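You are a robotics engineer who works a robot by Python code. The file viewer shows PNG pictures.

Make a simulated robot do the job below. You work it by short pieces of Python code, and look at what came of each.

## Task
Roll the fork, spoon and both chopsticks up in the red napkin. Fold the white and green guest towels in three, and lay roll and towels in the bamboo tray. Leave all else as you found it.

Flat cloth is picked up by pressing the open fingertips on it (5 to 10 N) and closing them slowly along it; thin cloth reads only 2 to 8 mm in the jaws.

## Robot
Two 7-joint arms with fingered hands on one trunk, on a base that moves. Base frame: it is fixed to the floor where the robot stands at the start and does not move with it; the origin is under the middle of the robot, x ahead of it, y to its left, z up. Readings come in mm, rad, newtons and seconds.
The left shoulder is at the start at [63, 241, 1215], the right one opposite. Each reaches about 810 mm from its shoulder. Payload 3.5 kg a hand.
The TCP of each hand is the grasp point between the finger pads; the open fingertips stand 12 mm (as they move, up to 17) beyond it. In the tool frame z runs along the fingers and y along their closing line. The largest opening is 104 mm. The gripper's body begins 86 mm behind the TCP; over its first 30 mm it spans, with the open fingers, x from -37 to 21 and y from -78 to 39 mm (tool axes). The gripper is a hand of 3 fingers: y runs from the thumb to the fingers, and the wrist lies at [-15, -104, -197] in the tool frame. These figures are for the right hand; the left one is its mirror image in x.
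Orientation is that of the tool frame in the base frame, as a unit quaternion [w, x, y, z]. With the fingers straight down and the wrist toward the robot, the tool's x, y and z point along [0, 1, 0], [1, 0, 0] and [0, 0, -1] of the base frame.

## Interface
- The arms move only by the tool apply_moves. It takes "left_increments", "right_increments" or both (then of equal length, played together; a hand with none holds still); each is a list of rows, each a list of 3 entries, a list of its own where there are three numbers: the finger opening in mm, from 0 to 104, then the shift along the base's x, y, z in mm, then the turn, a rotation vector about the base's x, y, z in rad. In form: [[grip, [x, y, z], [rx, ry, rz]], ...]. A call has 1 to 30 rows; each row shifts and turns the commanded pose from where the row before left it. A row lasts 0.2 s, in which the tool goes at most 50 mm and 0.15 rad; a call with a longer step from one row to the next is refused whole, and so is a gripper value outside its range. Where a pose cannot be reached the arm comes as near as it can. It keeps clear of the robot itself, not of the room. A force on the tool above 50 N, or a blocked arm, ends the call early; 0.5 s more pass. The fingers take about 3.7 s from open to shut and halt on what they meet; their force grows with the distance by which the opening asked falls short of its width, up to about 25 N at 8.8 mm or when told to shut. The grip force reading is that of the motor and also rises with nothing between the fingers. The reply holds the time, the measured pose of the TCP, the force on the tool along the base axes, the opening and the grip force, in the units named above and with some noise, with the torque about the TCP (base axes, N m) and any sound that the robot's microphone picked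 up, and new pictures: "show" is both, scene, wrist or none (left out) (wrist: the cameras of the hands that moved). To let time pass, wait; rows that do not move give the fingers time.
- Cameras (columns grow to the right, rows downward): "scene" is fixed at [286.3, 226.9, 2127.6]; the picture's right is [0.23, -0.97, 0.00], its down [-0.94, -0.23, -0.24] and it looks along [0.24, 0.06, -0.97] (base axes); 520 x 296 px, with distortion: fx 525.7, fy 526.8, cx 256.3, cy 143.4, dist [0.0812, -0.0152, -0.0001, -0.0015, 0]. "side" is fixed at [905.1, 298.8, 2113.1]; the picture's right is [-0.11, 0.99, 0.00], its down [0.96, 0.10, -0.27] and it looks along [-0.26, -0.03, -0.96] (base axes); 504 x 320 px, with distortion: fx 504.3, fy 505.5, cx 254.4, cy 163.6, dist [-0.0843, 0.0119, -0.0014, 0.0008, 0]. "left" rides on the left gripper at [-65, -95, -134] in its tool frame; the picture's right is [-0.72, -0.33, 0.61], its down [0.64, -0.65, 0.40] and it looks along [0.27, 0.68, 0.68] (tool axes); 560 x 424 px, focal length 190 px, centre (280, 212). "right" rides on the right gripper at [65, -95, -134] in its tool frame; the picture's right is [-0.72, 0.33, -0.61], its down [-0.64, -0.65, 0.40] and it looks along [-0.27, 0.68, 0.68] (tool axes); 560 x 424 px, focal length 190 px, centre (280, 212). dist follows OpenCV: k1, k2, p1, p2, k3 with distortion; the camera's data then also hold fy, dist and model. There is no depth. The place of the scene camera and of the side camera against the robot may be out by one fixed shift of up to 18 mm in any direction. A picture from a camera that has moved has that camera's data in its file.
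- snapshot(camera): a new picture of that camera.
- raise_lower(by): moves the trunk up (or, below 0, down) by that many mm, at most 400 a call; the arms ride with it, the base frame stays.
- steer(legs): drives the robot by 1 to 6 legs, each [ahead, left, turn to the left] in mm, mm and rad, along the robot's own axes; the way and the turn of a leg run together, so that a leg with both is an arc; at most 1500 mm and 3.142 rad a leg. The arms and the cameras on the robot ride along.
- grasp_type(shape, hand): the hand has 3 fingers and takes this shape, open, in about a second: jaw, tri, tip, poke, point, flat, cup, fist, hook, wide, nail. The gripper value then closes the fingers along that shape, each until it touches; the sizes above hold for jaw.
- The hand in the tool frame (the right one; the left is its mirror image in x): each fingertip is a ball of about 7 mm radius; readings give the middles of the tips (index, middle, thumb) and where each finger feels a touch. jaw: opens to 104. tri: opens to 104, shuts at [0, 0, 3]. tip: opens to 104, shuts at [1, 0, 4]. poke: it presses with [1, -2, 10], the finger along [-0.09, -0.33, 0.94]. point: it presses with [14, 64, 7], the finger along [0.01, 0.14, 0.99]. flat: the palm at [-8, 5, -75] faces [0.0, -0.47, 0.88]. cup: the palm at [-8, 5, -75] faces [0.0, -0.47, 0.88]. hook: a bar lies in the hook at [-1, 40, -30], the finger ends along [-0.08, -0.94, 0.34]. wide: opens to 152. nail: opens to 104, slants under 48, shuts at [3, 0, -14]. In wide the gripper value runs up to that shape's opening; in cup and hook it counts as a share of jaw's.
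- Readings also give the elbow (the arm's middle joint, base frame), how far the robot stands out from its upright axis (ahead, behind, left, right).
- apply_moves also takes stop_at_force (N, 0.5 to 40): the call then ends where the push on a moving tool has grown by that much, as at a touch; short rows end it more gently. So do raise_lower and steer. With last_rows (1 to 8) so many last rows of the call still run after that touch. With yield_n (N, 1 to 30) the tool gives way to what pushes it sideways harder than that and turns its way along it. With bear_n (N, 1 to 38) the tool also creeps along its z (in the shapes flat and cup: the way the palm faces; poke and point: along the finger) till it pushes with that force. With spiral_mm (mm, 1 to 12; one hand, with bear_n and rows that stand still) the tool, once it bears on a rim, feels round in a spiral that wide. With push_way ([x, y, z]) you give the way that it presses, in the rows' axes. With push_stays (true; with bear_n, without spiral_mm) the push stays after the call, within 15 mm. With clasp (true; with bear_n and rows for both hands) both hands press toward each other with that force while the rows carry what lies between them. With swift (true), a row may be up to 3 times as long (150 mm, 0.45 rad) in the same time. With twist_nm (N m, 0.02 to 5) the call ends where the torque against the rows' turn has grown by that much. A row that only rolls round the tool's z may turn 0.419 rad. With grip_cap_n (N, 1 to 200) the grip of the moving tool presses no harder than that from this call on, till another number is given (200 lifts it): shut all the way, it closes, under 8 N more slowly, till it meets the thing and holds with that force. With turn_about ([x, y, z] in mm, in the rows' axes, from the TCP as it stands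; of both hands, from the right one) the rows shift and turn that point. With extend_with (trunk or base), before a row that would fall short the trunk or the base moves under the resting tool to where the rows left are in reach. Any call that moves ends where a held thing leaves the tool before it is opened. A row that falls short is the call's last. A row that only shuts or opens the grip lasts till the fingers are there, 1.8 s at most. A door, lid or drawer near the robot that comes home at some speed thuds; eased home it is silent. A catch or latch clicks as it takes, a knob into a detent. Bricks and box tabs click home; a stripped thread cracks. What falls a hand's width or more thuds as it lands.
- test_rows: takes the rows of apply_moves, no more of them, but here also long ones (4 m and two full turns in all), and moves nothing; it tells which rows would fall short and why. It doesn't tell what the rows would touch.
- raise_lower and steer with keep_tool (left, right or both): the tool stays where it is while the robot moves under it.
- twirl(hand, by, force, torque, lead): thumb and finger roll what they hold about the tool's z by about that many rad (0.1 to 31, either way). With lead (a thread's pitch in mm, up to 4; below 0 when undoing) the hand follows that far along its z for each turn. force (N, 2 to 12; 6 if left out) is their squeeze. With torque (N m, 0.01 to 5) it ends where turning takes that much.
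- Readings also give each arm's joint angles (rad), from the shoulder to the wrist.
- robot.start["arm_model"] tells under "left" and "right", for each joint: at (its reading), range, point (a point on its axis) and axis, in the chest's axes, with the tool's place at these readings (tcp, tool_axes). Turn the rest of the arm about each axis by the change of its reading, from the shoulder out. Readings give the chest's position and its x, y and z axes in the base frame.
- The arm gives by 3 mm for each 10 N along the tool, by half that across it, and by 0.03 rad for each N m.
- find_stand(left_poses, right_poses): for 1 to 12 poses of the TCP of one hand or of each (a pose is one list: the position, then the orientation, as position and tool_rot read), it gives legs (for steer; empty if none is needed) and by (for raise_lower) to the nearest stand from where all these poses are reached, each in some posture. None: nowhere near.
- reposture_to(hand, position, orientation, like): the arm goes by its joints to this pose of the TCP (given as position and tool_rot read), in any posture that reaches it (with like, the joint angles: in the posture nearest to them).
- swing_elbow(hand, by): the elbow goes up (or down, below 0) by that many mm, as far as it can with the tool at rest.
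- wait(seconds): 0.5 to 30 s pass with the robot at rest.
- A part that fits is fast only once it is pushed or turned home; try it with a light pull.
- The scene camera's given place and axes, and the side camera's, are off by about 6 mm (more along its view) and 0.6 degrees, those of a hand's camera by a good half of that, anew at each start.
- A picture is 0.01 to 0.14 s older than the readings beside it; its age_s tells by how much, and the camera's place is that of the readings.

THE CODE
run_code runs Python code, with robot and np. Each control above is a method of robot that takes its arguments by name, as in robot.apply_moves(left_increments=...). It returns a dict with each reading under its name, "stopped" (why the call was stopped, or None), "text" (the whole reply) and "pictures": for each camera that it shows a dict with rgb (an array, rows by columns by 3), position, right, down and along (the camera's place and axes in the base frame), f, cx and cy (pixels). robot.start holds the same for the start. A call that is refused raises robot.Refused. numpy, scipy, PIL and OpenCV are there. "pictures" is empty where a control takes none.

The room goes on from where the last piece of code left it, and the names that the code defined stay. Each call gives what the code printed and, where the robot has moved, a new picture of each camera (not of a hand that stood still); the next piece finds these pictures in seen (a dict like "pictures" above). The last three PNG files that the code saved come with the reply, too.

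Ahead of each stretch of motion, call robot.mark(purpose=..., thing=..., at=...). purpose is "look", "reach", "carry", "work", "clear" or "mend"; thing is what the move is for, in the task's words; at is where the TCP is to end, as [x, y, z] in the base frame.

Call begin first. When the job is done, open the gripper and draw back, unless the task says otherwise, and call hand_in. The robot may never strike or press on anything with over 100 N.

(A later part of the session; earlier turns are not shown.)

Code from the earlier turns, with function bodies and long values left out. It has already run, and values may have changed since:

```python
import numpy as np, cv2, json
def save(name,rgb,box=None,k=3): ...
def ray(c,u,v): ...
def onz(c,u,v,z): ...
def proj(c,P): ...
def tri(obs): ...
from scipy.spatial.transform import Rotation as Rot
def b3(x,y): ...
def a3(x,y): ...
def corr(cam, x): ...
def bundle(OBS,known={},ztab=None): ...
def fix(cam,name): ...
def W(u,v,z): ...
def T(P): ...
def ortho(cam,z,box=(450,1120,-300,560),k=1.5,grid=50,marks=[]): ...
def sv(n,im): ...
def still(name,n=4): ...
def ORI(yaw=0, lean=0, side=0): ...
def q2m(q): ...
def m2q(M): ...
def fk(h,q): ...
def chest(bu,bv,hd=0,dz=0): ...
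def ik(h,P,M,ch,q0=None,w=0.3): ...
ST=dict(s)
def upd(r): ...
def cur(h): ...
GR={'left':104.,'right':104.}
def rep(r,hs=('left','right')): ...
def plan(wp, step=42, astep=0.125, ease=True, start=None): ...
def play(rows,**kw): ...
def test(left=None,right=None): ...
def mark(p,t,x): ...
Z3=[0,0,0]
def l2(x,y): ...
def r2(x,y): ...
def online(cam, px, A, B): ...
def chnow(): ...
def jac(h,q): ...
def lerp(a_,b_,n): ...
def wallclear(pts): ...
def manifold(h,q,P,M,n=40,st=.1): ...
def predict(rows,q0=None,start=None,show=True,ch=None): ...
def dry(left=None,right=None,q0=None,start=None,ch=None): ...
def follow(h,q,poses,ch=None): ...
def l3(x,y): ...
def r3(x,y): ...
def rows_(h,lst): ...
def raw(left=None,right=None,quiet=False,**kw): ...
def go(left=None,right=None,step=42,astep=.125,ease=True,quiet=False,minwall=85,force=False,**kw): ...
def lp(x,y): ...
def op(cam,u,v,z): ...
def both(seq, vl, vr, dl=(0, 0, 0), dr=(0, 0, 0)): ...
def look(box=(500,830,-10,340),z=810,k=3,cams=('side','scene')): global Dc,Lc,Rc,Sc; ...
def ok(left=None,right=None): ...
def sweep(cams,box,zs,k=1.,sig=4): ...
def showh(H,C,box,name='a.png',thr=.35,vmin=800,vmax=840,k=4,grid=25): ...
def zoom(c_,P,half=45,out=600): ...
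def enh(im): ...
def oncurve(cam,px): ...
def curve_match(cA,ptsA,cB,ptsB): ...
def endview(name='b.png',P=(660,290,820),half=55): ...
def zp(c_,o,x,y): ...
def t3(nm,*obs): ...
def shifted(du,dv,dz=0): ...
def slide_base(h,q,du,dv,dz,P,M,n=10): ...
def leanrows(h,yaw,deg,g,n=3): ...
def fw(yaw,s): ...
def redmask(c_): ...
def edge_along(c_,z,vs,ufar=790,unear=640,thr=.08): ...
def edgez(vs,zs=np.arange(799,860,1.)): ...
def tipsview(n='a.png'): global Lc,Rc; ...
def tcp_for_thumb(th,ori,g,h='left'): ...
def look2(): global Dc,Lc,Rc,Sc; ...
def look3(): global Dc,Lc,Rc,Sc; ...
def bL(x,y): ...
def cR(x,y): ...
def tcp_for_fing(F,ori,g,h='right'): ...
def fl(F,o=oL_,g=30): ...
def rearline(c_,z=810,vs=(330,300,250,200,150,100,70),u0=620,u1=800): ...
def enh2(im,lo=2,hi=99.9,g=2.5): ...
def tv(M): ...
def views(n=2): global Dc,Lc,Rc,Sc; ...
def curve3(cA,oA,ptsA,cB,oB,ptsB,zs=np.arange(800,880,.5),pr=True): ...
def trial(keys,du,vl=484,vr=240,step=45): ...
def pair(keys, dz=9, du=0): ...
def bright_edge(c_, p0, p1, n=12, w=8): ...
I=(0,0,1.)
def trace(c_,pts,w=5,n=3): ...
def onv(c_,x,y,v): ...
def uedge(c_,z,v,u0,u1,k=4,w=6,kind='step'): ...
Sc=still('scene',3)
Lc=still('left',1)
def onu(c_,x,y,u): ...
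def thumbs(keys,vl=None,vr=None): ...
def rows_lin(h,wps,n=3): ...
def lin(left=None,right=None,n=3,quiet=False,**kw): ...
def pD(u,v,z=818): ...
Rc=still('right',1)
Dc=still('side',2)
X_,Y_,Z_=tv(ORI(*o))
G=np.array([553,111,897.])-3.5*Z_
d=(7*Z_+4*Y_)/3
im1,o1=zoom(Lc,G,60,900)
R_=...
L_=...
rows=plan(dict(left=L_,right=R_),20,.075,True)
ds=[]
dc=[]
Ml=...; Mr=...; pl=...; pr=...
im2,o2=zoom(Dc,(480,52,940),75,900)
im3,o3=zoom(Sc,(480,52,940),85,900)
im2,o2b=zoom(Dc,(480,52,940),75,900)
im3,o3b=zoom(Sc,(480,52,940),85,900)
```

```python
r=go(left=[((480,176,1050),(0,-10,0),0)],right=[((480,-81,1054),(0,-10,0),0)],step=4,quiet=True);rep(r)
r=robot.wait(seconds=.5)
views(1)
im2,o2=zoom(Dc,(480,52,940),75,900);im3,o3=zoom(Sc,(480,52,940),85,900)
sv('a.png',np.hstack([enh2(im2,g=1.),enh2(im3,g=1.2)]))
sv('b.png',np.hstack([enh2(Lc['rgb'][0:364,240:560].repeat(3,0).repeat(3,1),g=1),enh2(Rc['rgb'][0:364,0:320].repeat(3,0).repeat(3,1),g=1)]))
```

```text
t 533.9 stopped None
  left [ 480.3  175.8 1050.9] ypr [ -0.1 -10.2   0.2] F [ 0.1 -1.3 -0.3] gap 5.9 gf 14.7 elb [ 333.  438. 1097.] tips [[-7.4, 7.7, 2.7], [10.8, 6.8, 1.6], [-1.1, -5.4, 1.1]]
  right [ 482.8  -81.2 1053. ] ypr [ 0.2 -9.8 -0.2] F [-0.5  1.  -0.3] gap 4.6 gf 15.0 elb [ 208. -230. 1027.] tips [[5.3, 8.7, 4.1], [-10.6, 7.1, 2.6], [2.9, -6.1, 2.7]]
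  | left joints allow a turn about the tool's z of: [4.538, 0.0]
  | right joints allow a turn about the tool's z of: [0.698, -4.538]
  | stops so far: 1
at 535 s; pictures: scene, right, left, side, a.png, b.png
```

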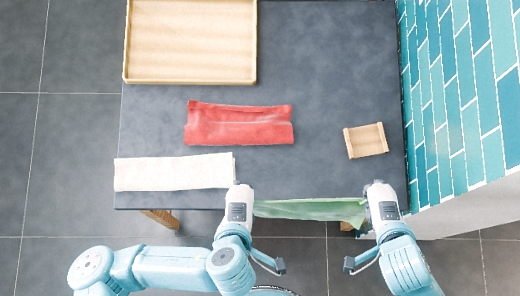

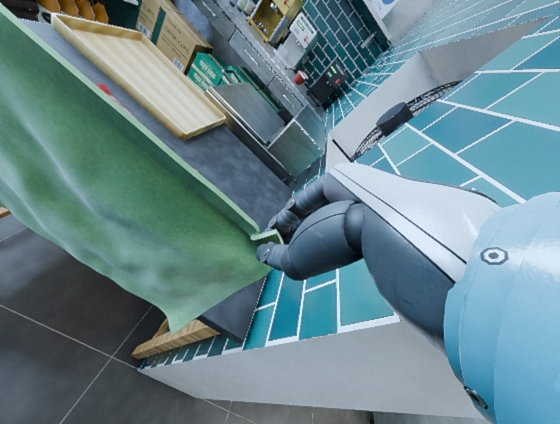

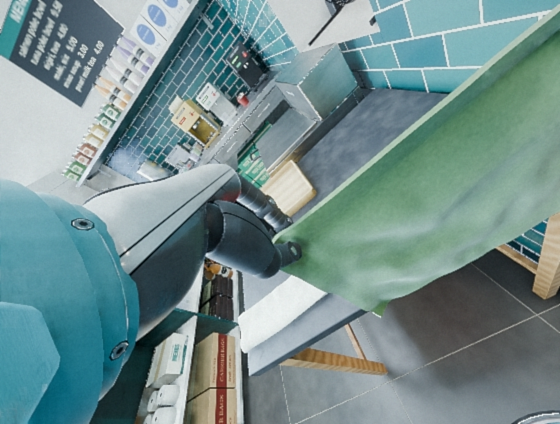

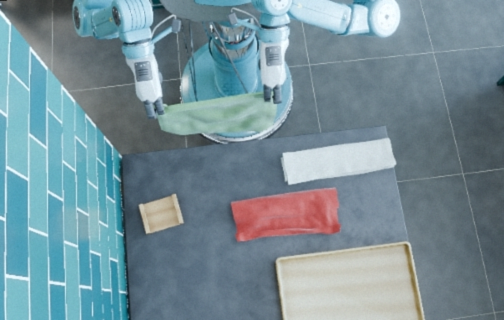

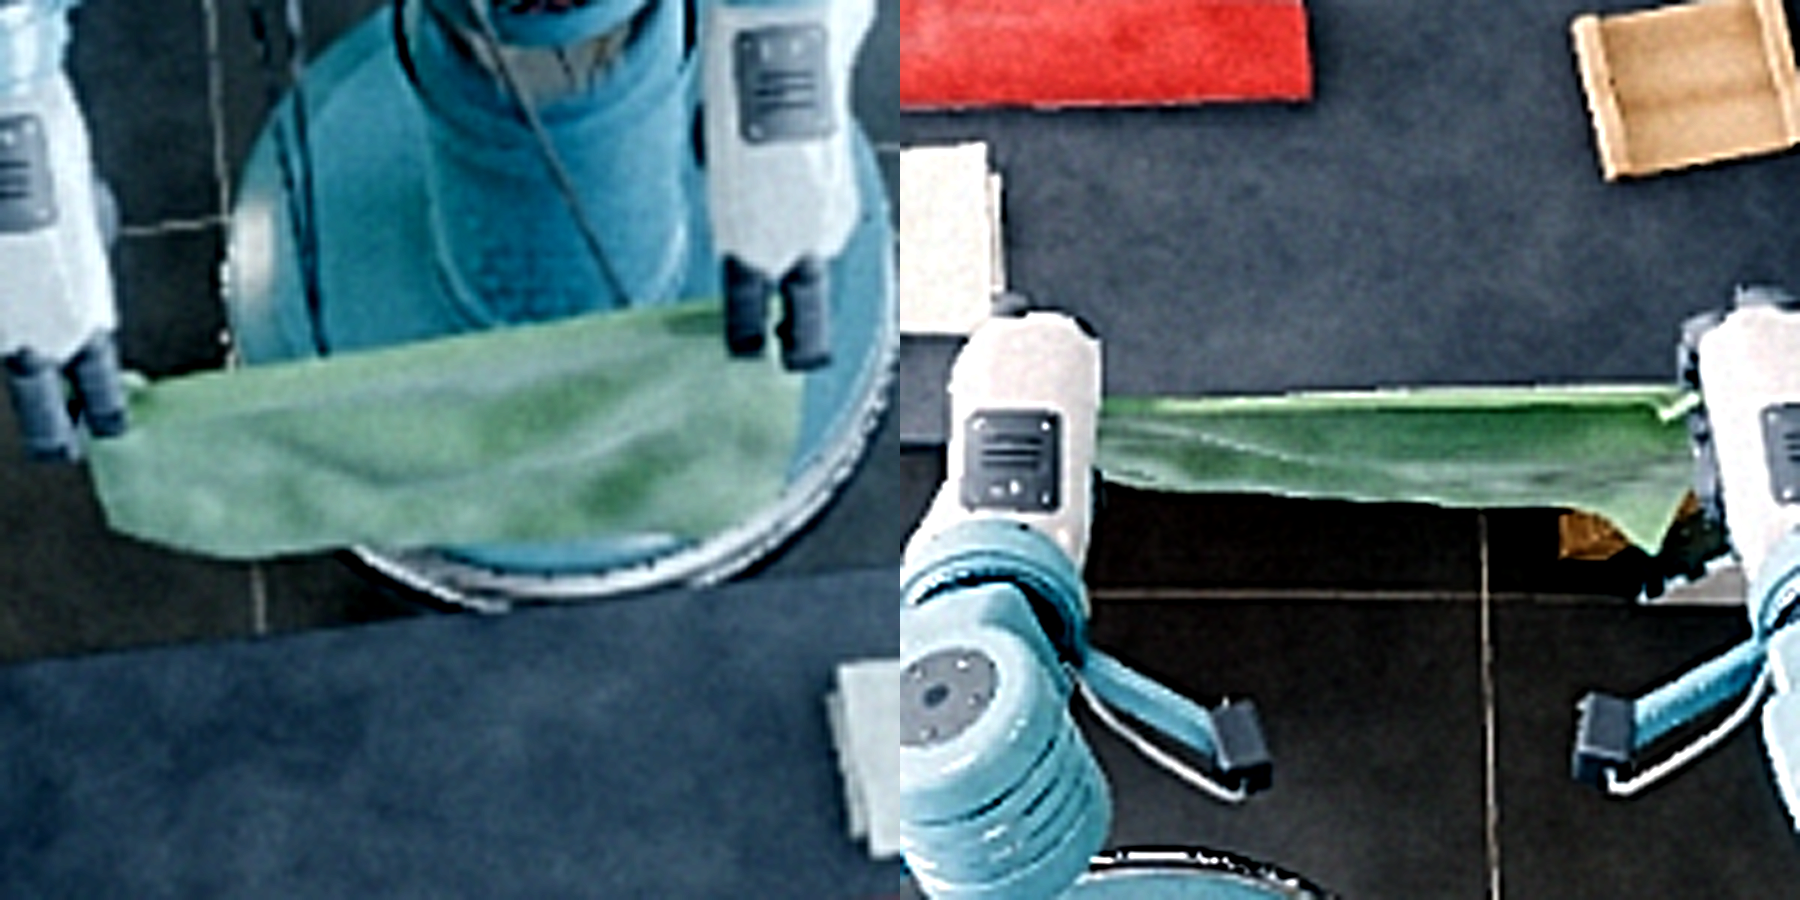

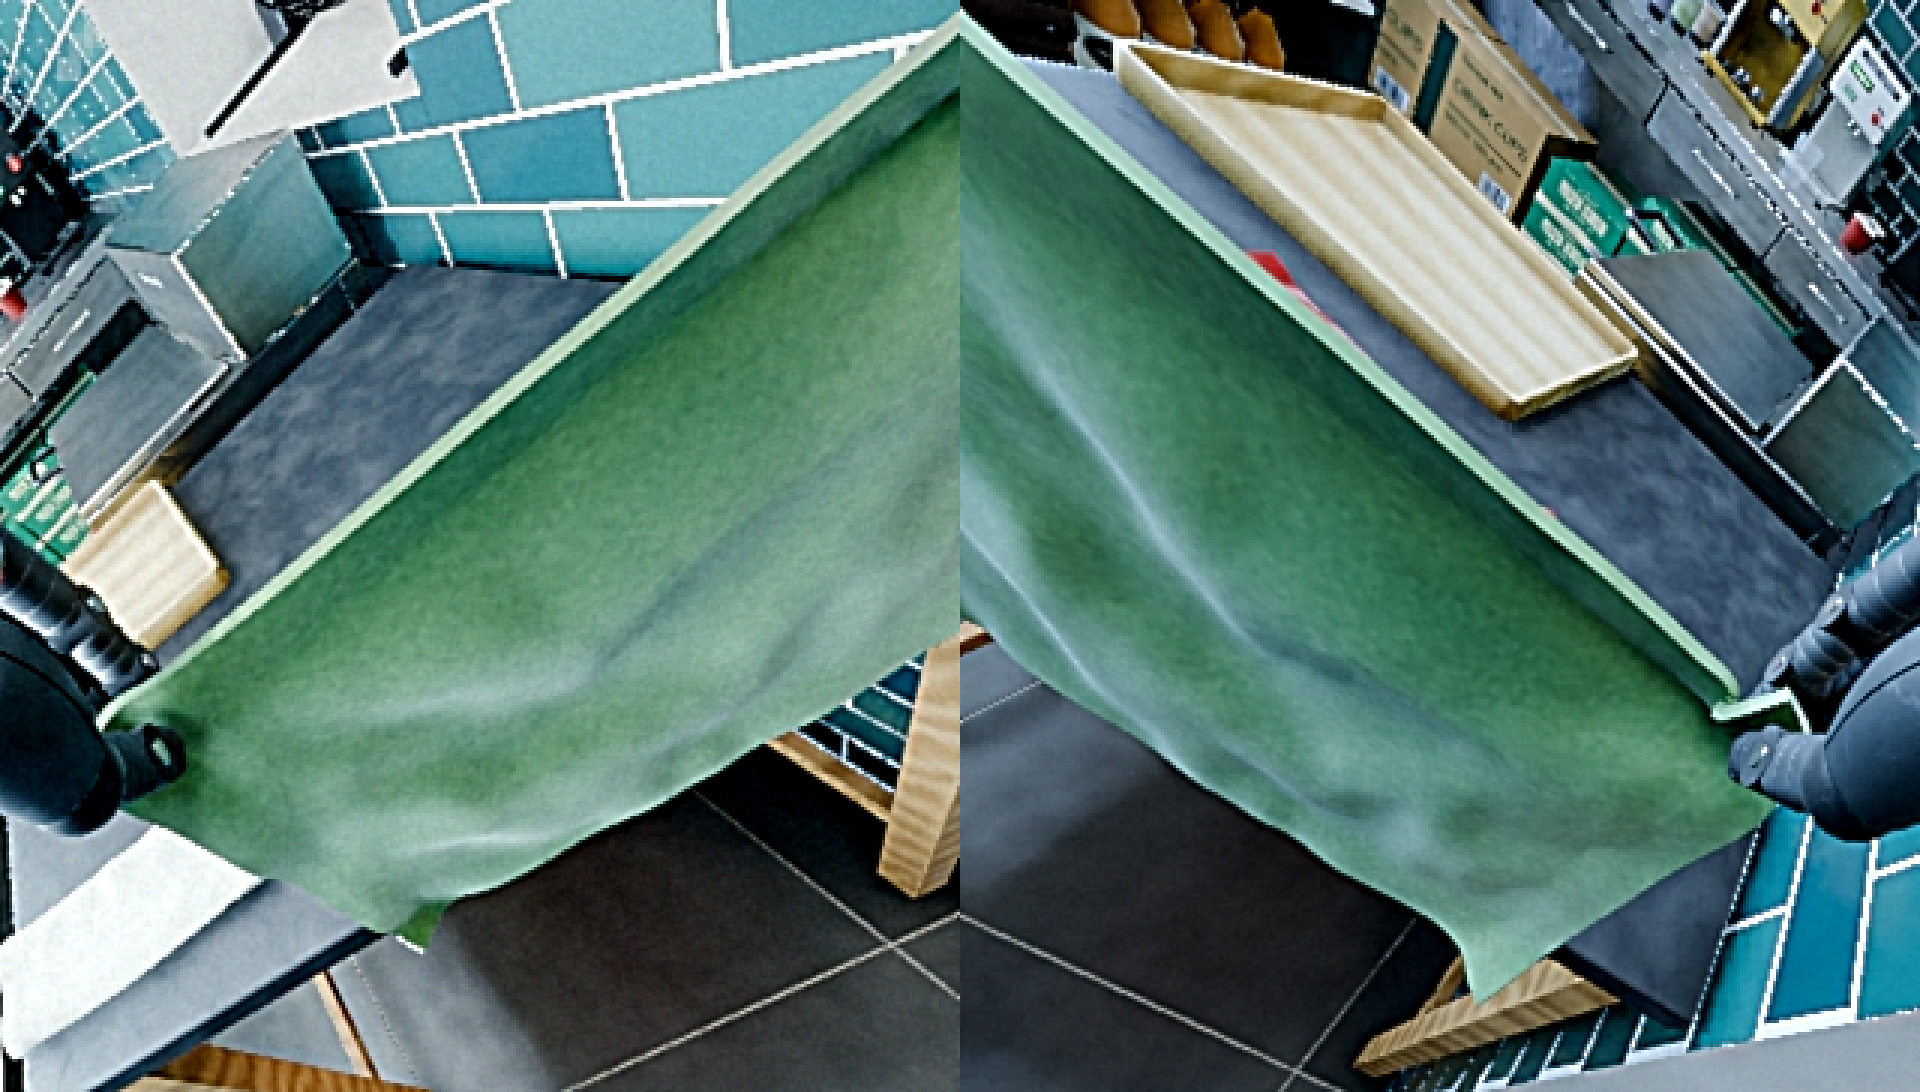

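```python
BR=t3('BR',(Rc,172,333),zp(Sc,o3,757,553),zp(Dc,o2,112,528))
hemD=[(112,528),(170,545),(230,557),(300,553),(360,547),(450,543),(550,538),(650,535),(720,535),(765,505)]
print('R');curve3(Rc,I,[(165,312),(140,296),(110,280),(80,262),(45,236),(5,208)],Dc,o2,hemD,zs=np.arange(770,900,.5))
print('L');curve3(Lc,I,[(392,299),(410,293),(440,277),(470,262),(510,240),(555,211)],Dc,o2,hemD,zs=np.arange(770,900,.5))
print(onv(Lc,381,317,200))
topS=[(205,402),(400,397),(600,390),(760,388)]
curve3(Sc,o3,topS,Dc,o2,[(720,298),(600,315),(450,337),(300,360),(160,383)],zs=np.arange(1030,1100,.5))
```

```text
BR [ 451.7 -102.2  821.7] [4.6, 3.7, 8.0]
R
(165, 312) [468.9 -70.9 828.5] 0.07
(140, 296) [472.6 -29.3 822. ] 0.05
(110, 280) [472.7  15.3 817.5] 0.03
(80, 262) [474.6  58.8 813.5] 0.25
(45, 236) [479.2 109.1 816.5] 0.24
(5, 208) [483.9 161.6 815. ] 0.07
L
(392, 299) [483.9 157.1 816.5] 0.1
(410, 293) [479.7 130.1 813.5] 0.04
(440, 277) [477.1  83.3 817. ] 0.12
(470, 262) [474.7  42.1 817.5] 0.06
(510, 240) [472.7  -8.  821. ] 0.02
(555, 211) [472.8 -59.1 829.5] 0.17
[489.53 200.   753.74]
(205, 402) [ 482.2  155.9 1073.5] 0.09
(400, 397) [ 484.5   81.9 1073. ] 0.11
(600, 390) [ 487.7    5.9 1072.5] 0.22
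(760, 388) [ 489.2  -55.  1070.5] 1.56
at 535 s; pictures: none, as the robot has not moved
```

```python
VL,VR=180,-76
keys=[(482,1020,-8),(492,990,-6),(536,983,-6),(582,958,-6),(616,917,-6),(621,884,-10),(600,871,-18),(582,854,-27),(573,835,-33)]
L_=[((u,VL,z),(0,l,0),0) for u,z,l in keys];R_=[((u,VR,z-(2 if i<7 else 0)),(0,l,0),0) for i,(u,z,l) in enumerate(keys)]
rows=plan(dict(left=L_,right=R_),14,.06,True);predict(rows,show=True);print(len(rows['left_increments']))
mark('work','green guest towel',R_[-1][0])
r=go(left=L_[:5],right=R_[:5],step=14,astep=.06)
Sc=still('scene',1);Dc=still('side',1)
sv('c.png',np.hstack([enh2(ortho(c_,803,(430,700,-140,230),2.4,50),g=1.) for c_ in (Dc,Sc)]))
```

```text
pred left wall 433 err 0.3 minelbz 1033 minwrz 944 lim j5 0.06 elb [ 253.  429. 1033.] q [ 0.52  0.31 -1.31  1.47 -0.76 -1.09  1.66]
  pred right wall 134 err 0.3 minelbz 994 minwrz 944 lim j3 0.02 elb [ 110. -155.  994.] q [-0.06  0.14 -0.23  1.65 -0.6  -0.36  0.76]
26
  pred left wall 433 err 0.3 minelbz 1083 minwrz 1102 lim j5 0.06 elb [ 332.  425. 1093.] q [ 0.84  0.29 -1.13  1.56  0.16 -1.3   1.1 ]
  pred right wall 134 err 0.3 minelbz 1019 minwrz 1100 lim j3 0.02 elb [ 243. -199. 1029.] q [ 0.41  0.3  -0.39  1.73  0.1  -1.24  0.45]
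t 538.4 stopped None
  left [616.3 180.3 916. ] ypr [ 0.1 -5.8  0.1] F [-0.4 -0.6  0.5] gap 5.7 gf 14.3 elb [ 333.  425. 1092.] tips [[-7.4, 7.7, 2.7], [10.8, 6.8, 1.6], [-1.1, -5.4, 1.1]]
  right [613.6 -75.5 915.5] ypr [ 0.1 -6.4 -0.2] F [-0.9  0.9  0.1] gap 4.6 gf 14.8 elb [ 241. -200. 1029.] tips [[5.3, 8.7, 4.1], [-10.6, 7.1, 2.6], [2.9, -6.1, 2.7]]
  | left joints allow a turn about the tool's z of: [2.094, -1.571]
  | right joints allow a turn about the tool's z of: [2.443, -2.269]
  | stops so far: 1
at 538 s; pictures: scene, right, left, side, c.png
```

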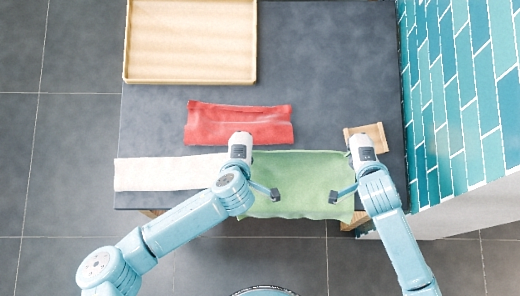

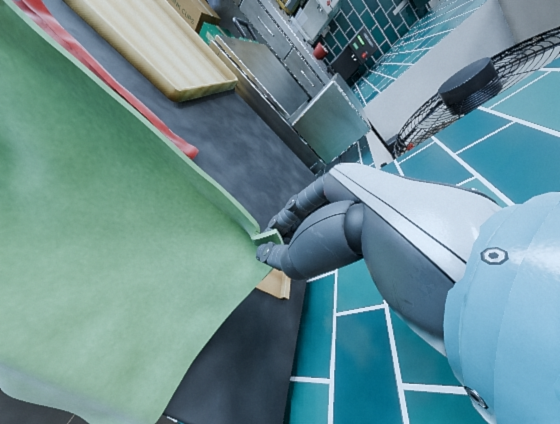

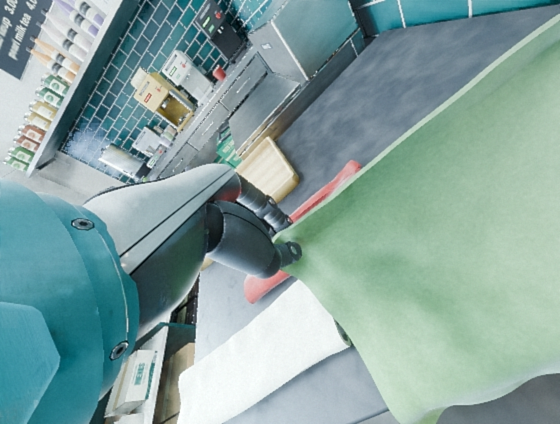

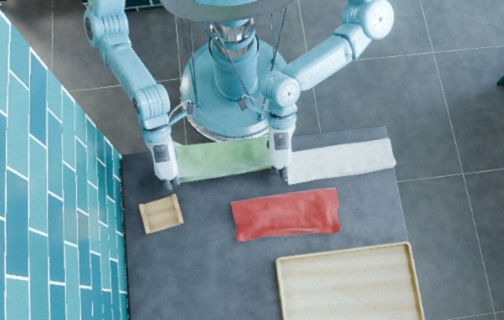

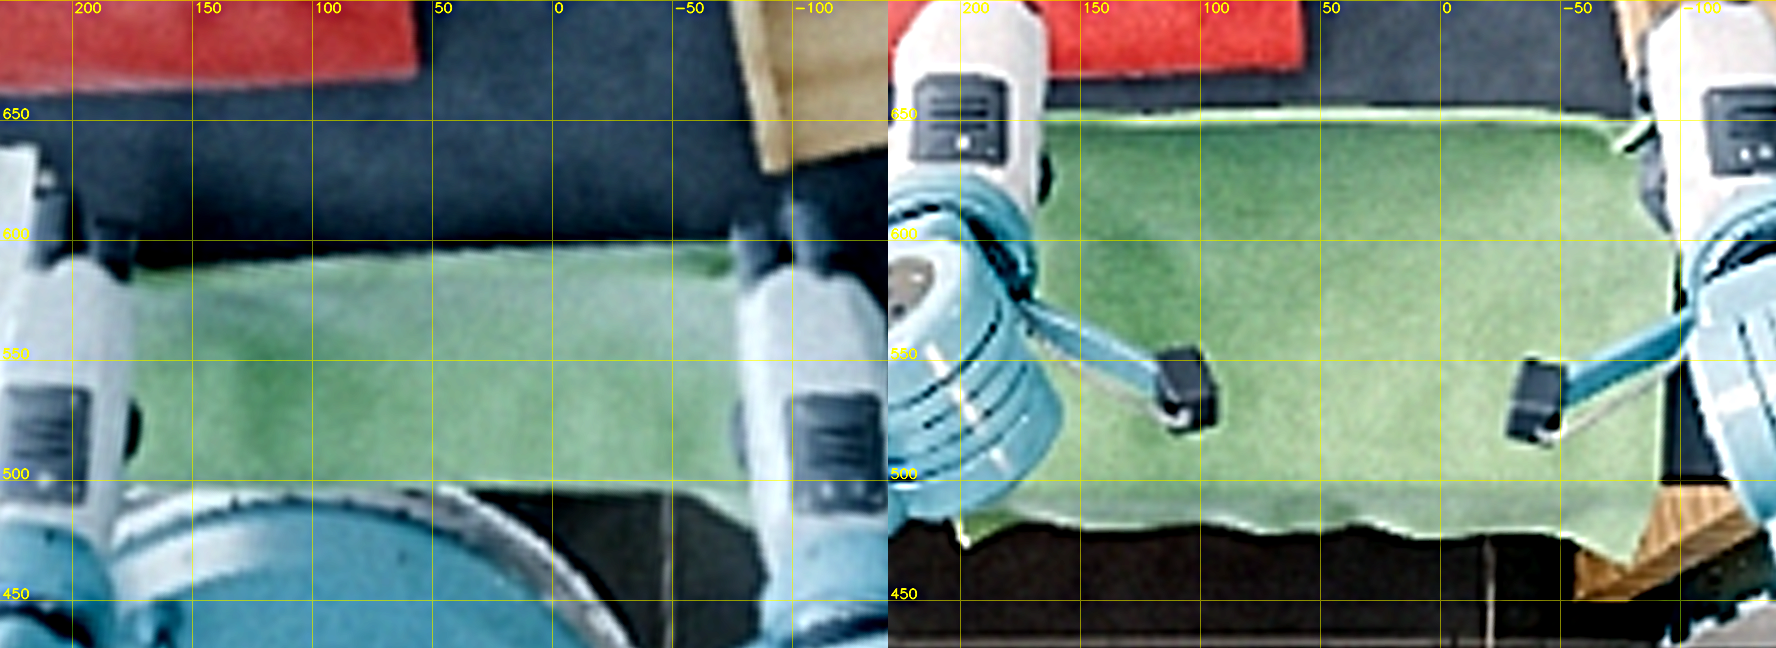

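```python
r=go(left=L_[5:],right=R_[5:],step=11,astep=.06)
r=robot.wait(seconds=.5)
views(2)
print('crease',[(v,uedge(Dc,812,v,600,655),uedge(Sc,812,v,600,655)) for v in (190,150,100,50,0,-40,-75)])
print('edge',[(v,uedge(Sc,820,v,545,590,kind='min')) for v in (150,100,50,0,-40)])
sv('a.png',np.hstack([enh2(ortho(c_,810,(430,700,-140,230),2.4,50),g=1.) for c_ in (Dc,Sc)]))
sv('b.png',np.hstack([enh2(Lc['rgb'][60:424,240:560].repeat(3,0).repeat(3,1),g=1),enh2(Rc['rgb'][60:424,0:320].repeat(3,0).repeat(3,1),g=1)]))
```

```text
pred left wall 433 err 0.2 minelbz 1033 minwrz 944 lim j1 0.68 elb [ 253.  429. 1033.] q [ 0.52  0.31 -1.31  1.47 -0.76 -1.08  1.66]
  pred right wall 136 err 0.2 minelbz 994 minwrz 944 lim j1 0.54 elb [ 110. -155.  994.] q [-0.06  0.14 -0.23  1.65 -0.6  -0.36  0.76]
t 541.3 stopped None
  left [572.1 179.7 835.1] ypr [ -0.5 -33.    0.2] F [-0.8 -1.6 -0.4] gap 5.7 gf 15.2 elb [ 251.  430. 1032.] tips [[-7.4, 7.7, 2.7], [11.1, 7.1, 3.1], [-1.1, -5.4, 1.1]]
  right [572.8 -76.3 834.9] ypr [ -0.3 -33.    0.3] F [ 0.2 -0.   0.5] gap 4.6 gf 14.8 elb [ 110. -153.  994.] tips [[5.3, 8.7, 4.1], [-10.6, 7.1, 2.6], [2.9, -6.1, 2.7]]
  | left joints allow a turn about the tool's z of: [2.094, -1.047]
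  | right joints allow a turn about the tool's z of: [0.175, -5.411]
  | stops so far: 1
crease [(190, np.float64(619.9), np.float64(620.4)), (150, np.float64(620.6), np.float64(619.6)), (100, np.float64(620.6), np.float64(620.1)), (50, np.float64(620.4), np.float64(619.4)), (0, np.float64(615.1), np.float64(616.1)), (-40, np.float64(612.9), np.float64(611.1)), (-75, np.float64(608.9), np.float64(608.6))]
edge [(150, np.float64(567.9)), (100, np.float64(567.4)), (50, np.float64(570.6)), (0, np.float64(571.6)), (-40, np.float64(573.6))]
at 542 s; pictures: scene, right, left, side, a.png, b.png
```

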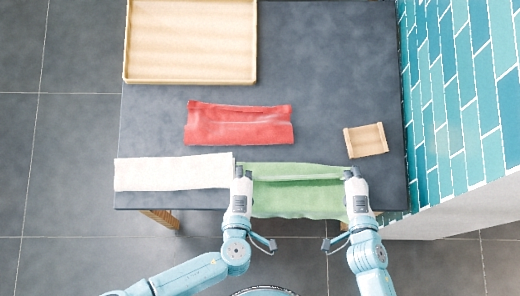

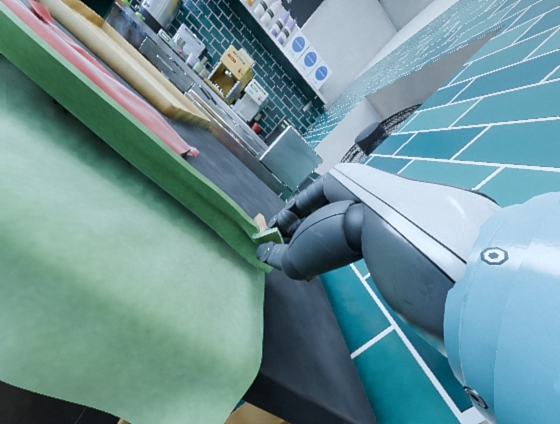

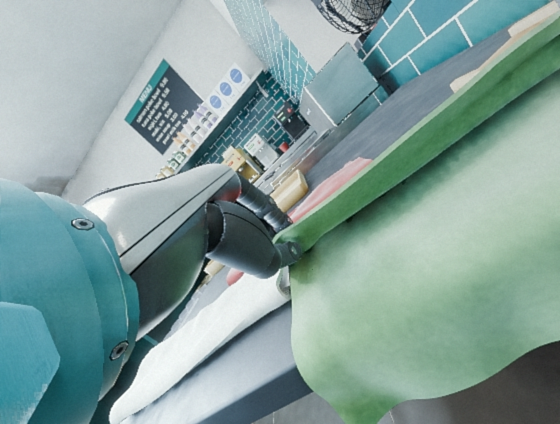

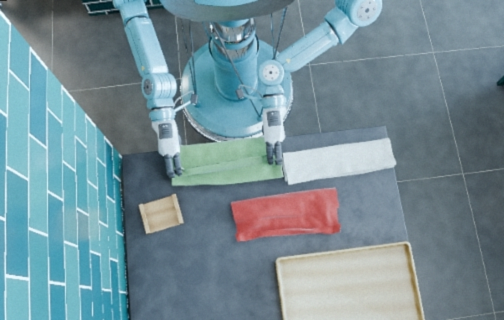

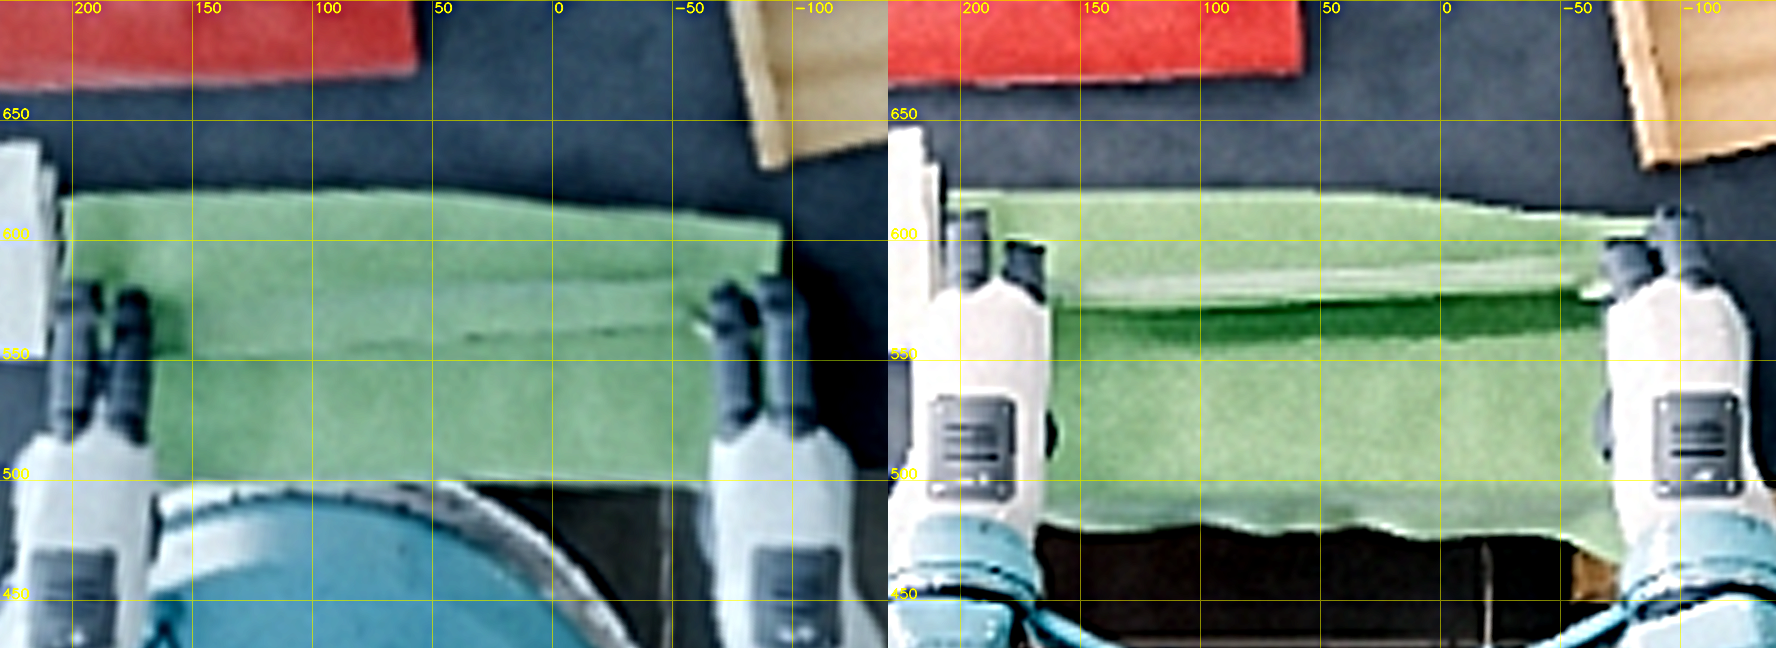

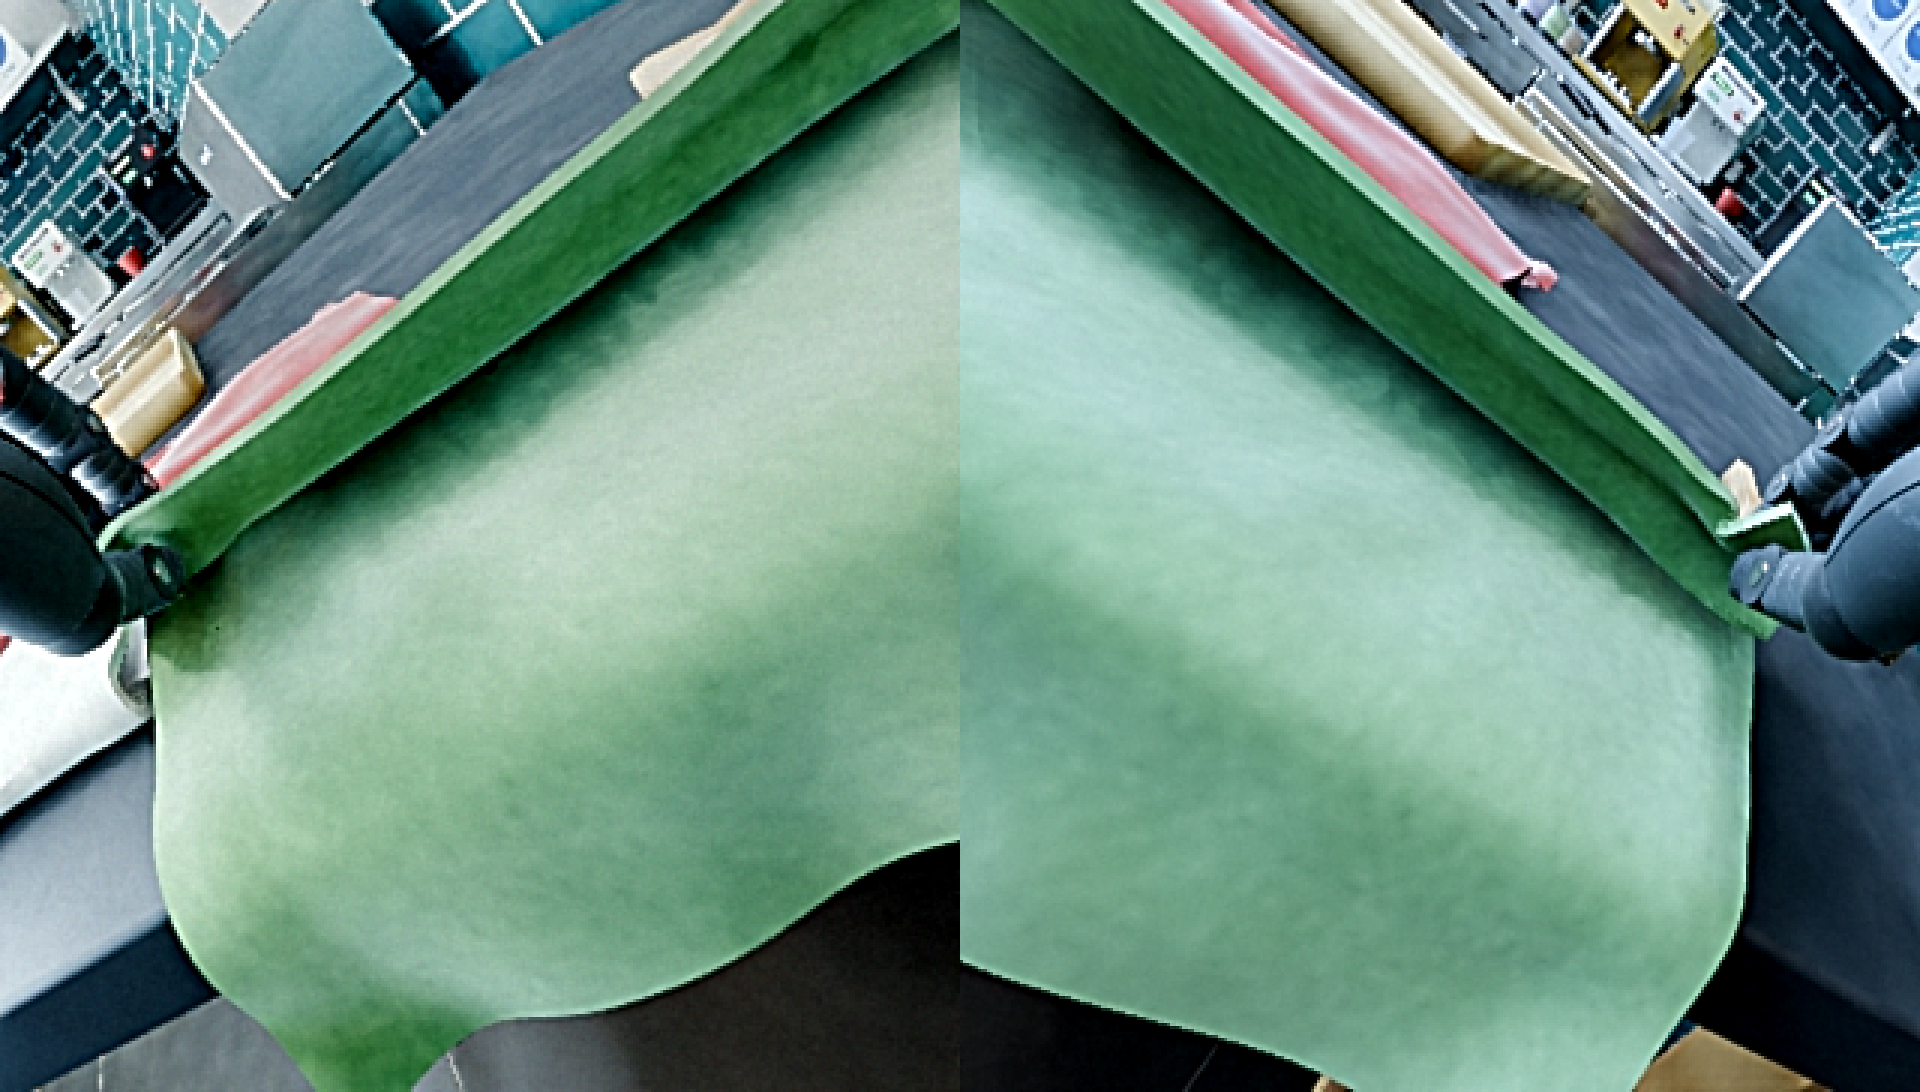

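```python
Sc=still('scene',4);Dc=still('side',3)
hem=[tuple(proj(Sc,W(uedge(Sc,790,v,455,497),v,790))) for v in range(160,-66,-12)]
print('hem L');curve3(Lc,I,trace(Lc,[(392,408),(410,400),(440,398),(470,387),(500,369),(530,350),(557,341)],4,1),Sc,I,hem,zs=np.arange(730,810,.5))
print('hem R');curve3(Rc,I,trace(Rc,[(3,382),(40,391),(80,402),(115,416)],4,1),Sc,I,hem,zs=np.arange(730,810,.5))
edD=[tuple(proj(Dc,W(u,v,810))) for u,v in [(551,165),(553,100),(557,50),(560,0),(564,-50)]]
print('top edge');curve3(Lc,I,[(300,219),(340,189),(380,158),(420,126),(470,86)],Dc,I,edD,zs=np.arange(820,875,.5))
curve3(Rc,I,[(60,65),(100,95),(150,135),(200,177),(240,211)],Dc,I,edD,zs=np.arange(820,875,.5))
```

```text
hem L
(np.float64(392.2030692330267), np.float64(408.45690577431014)) [478.3 167.3 772.5] 3.91
(np.float64(409.9534366926334), np.float64(399.3015503895004)) [485.9 161.5 758. ] 0.6
(np.float64(439.44919256134654), np.float64(396.4977978945814)) [485. 148. 753.] 0.07
(np.float64(469.6913025467435), np.float64(386.4855042445725)) [485.2 132.8 751. ] 0.07
(np.float64(500.4280416649475), np.float64(369.67585526044337)) [486.3 116.2 751.5] 0.07
(np.float64(530.0632455532034), np.float64(350.1897366596101)) [488.3 100.2 752. ] 0.01
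(557, 341) [487.2  89.6 753. ] 0.02
hem R
(np.float64(3.16544610540325), np.float64(381.3198326777866)) [482.    1.3 750. ] 0.05
(np.float64(39.3636244407495), np.float64(393.3140929427291)) [482.7 -12.9 749. ] 0.02
(np.float64(79.2943577149272), np.float64(403.764105712682)) [483.8 -29.7 749. ] 0.07
(115, 416) [483.4 -47.2 750.5] 0.02
top edge
(300, 219) [564.  153.  851.5] 0.3
(340, 189) [564.6 113.9 849. ] 0.33
(380, 158) [566.1  78.5 847. ] 0.33
(420, 126) [568.3  45.9 845.5] 0.18
(470, 86) [570.2   9.4 844. ] 0.31
(60, 65) [563.5 102.3 846. ] 0.22
(100, 95) [564.9  80.  847. ] 0.34
(150, 135) [568.6  47.5 846.5] 0.24
(200, 177) [570.7   6.2 845.5] 0.3
(240, 211) [573.5 -33.8 844. ] 0.37
at 542 s; pictures: none, as the robot has not moved
```

```python
r=go(left=[((571,177,827),(0,-40,0),0)],right=[((573,-71,828),(0,-40,0),0)],step=5,astep=.04,quiet=True);rep(r)
r=robot.wait(seconds=.5)
views(3)
print('crease',[(v,uedge(Dc,812,v,600,655),uedge(Sc,812,v,600,655)) for v in (190,150,100,50,0,-40,-75)])
sv('a.png',np.hstack([enh2(ortho(c_,812,(450,650,-120,220),2.8,50),g=1.) for c_ in (Dc,Sc)]))
sv('b.png',np.hstack([enh2(Lc['rgb'][0:364,240:560].repeat(3,0).repeat(3,1),g=1),enh2(Rc['rgb'][0:364,0:320].repeat(3,0).repeat(3,1),g=1)]))
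```

```text
t 543.2 stopped None
  left [571.5 177.1 827.3] ypr [  0.2 -40.1  -0.3] F [-0.8 -1.5  0.5] gap 5.7 gf 15.3 elb [ 243.  417. 1025.] tips [[-7.4, 7.7, 2.7], [11.1, 7.1, 3.1], [-1.1, -5.4, 1.1]]
  right [572.4 -71.4 828.4] ypr [  0.3 -39.6  -0.3] F [ 0.9 -1.1  0.6] gap 4.6 gf 15.1 elb [  98. -101.  993.] tips [[5.3, 8.7, 4.1], [-10.6, 7.1, 2.6], [3.4, -5.3, 2.5]]
  | left joints allow a turn about the tool's z of: [2.094, -1.047]
  | right joints allow a turn about the tool's z of: [0.0, -2.269]
  | stops so far: 1
crease [(190, np.float64(620.6), np.float64(620.6)), (150, np.float64(621.4), np.float64(620.6)), (100, np.float64(620.6), np.float64(619.9)), (50, np.float64(620.1), np.float64(619.4)), (0, np.float64(614.9), np.float64(616.1)), (-40, np.float64(613.1), np.float64(611.1)), (-75, np.float64(611.1), np.float64(611.1))]
at 544 s; pictures: scene, right, left, side, a.png, b.png
```

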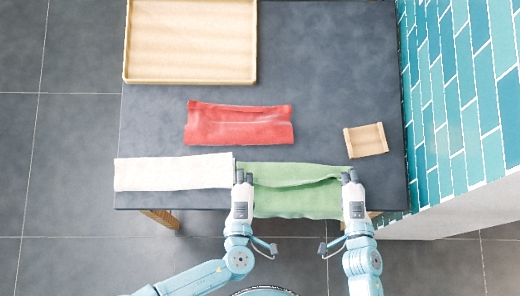

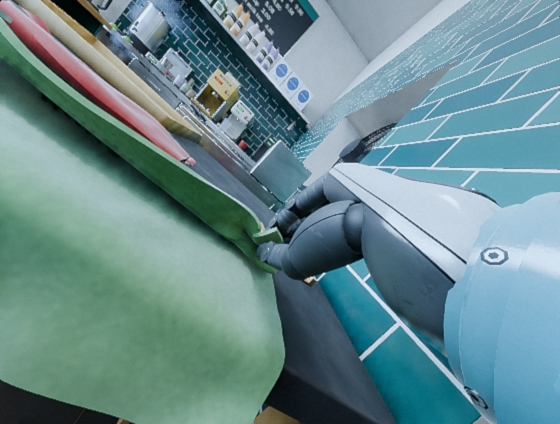

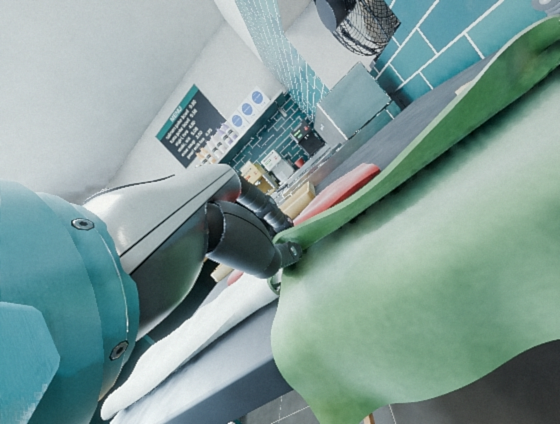

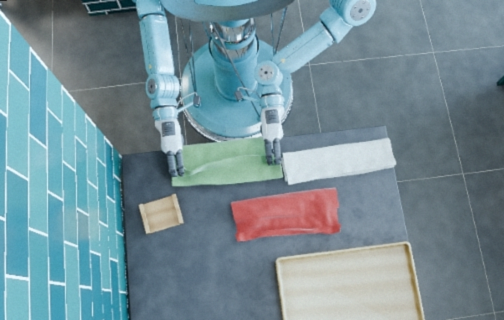

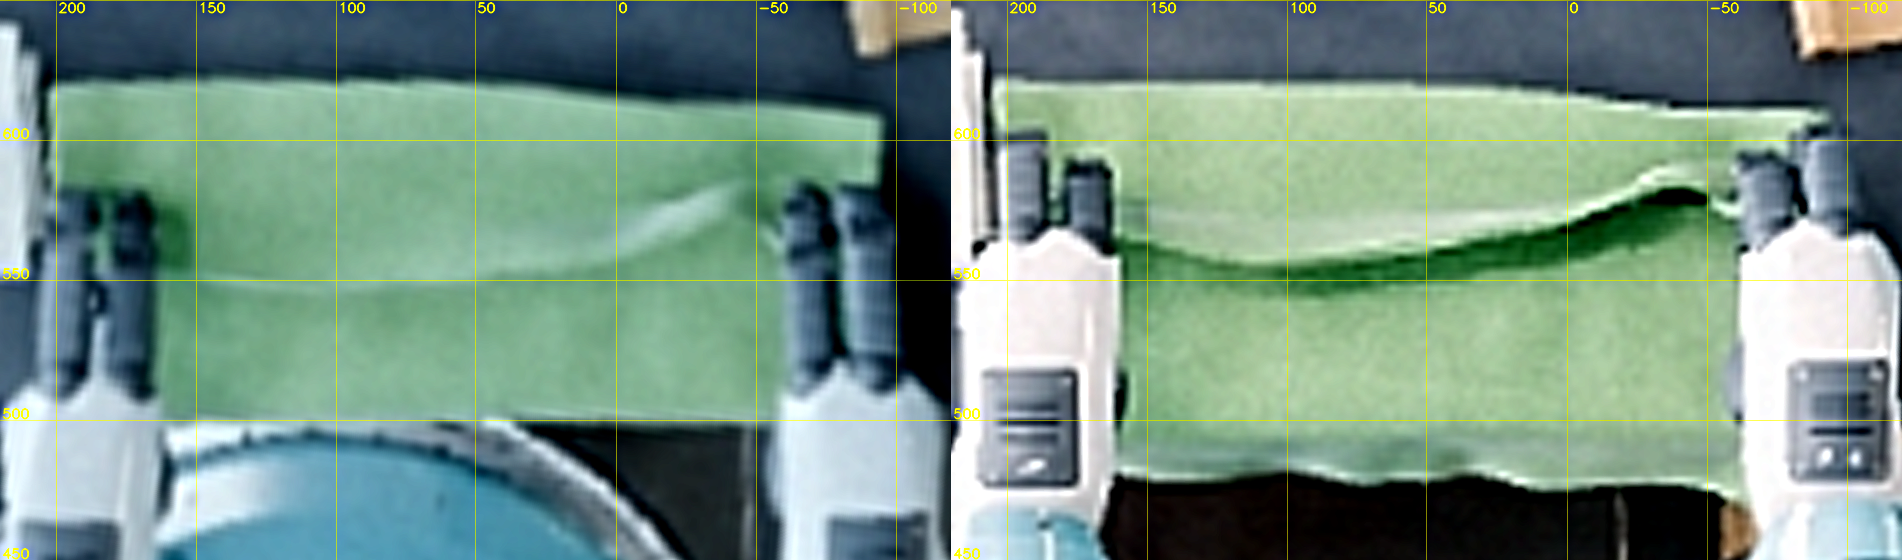

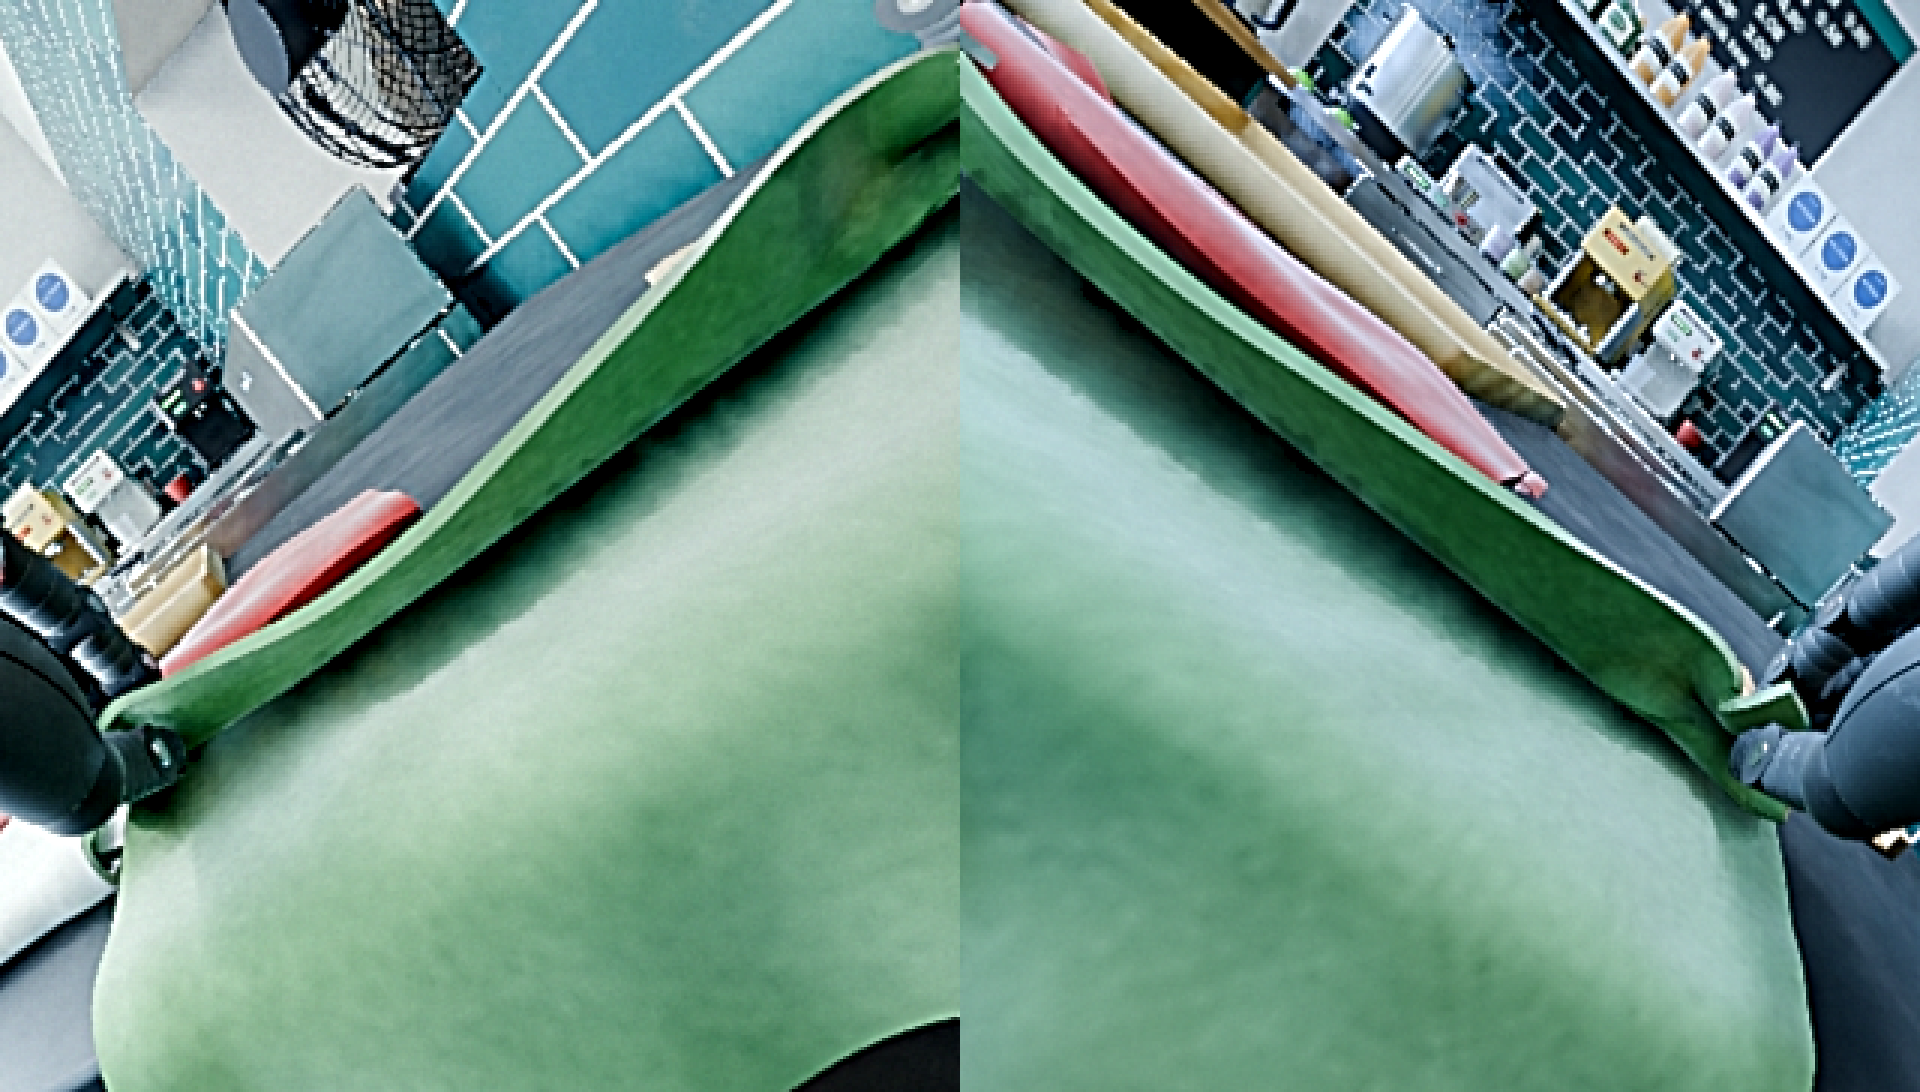

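```python
import inspect
views(3)
sv('a.png',np.hstack([ortho(Dc,805,(420,1100,-250,540),1.1),ortho(Sc,805,(420,1100,-250,540),1.1)]))
save('b.png',Lc['rgb'],k=2);save('c.png',Rc['rgb'],k=2)
print(GR, VL, VR)
```

```text
{'left': 0.0, 'right': 0.0} 180 -76
at 544 s; pictures: a.png, b.png, c.png
```

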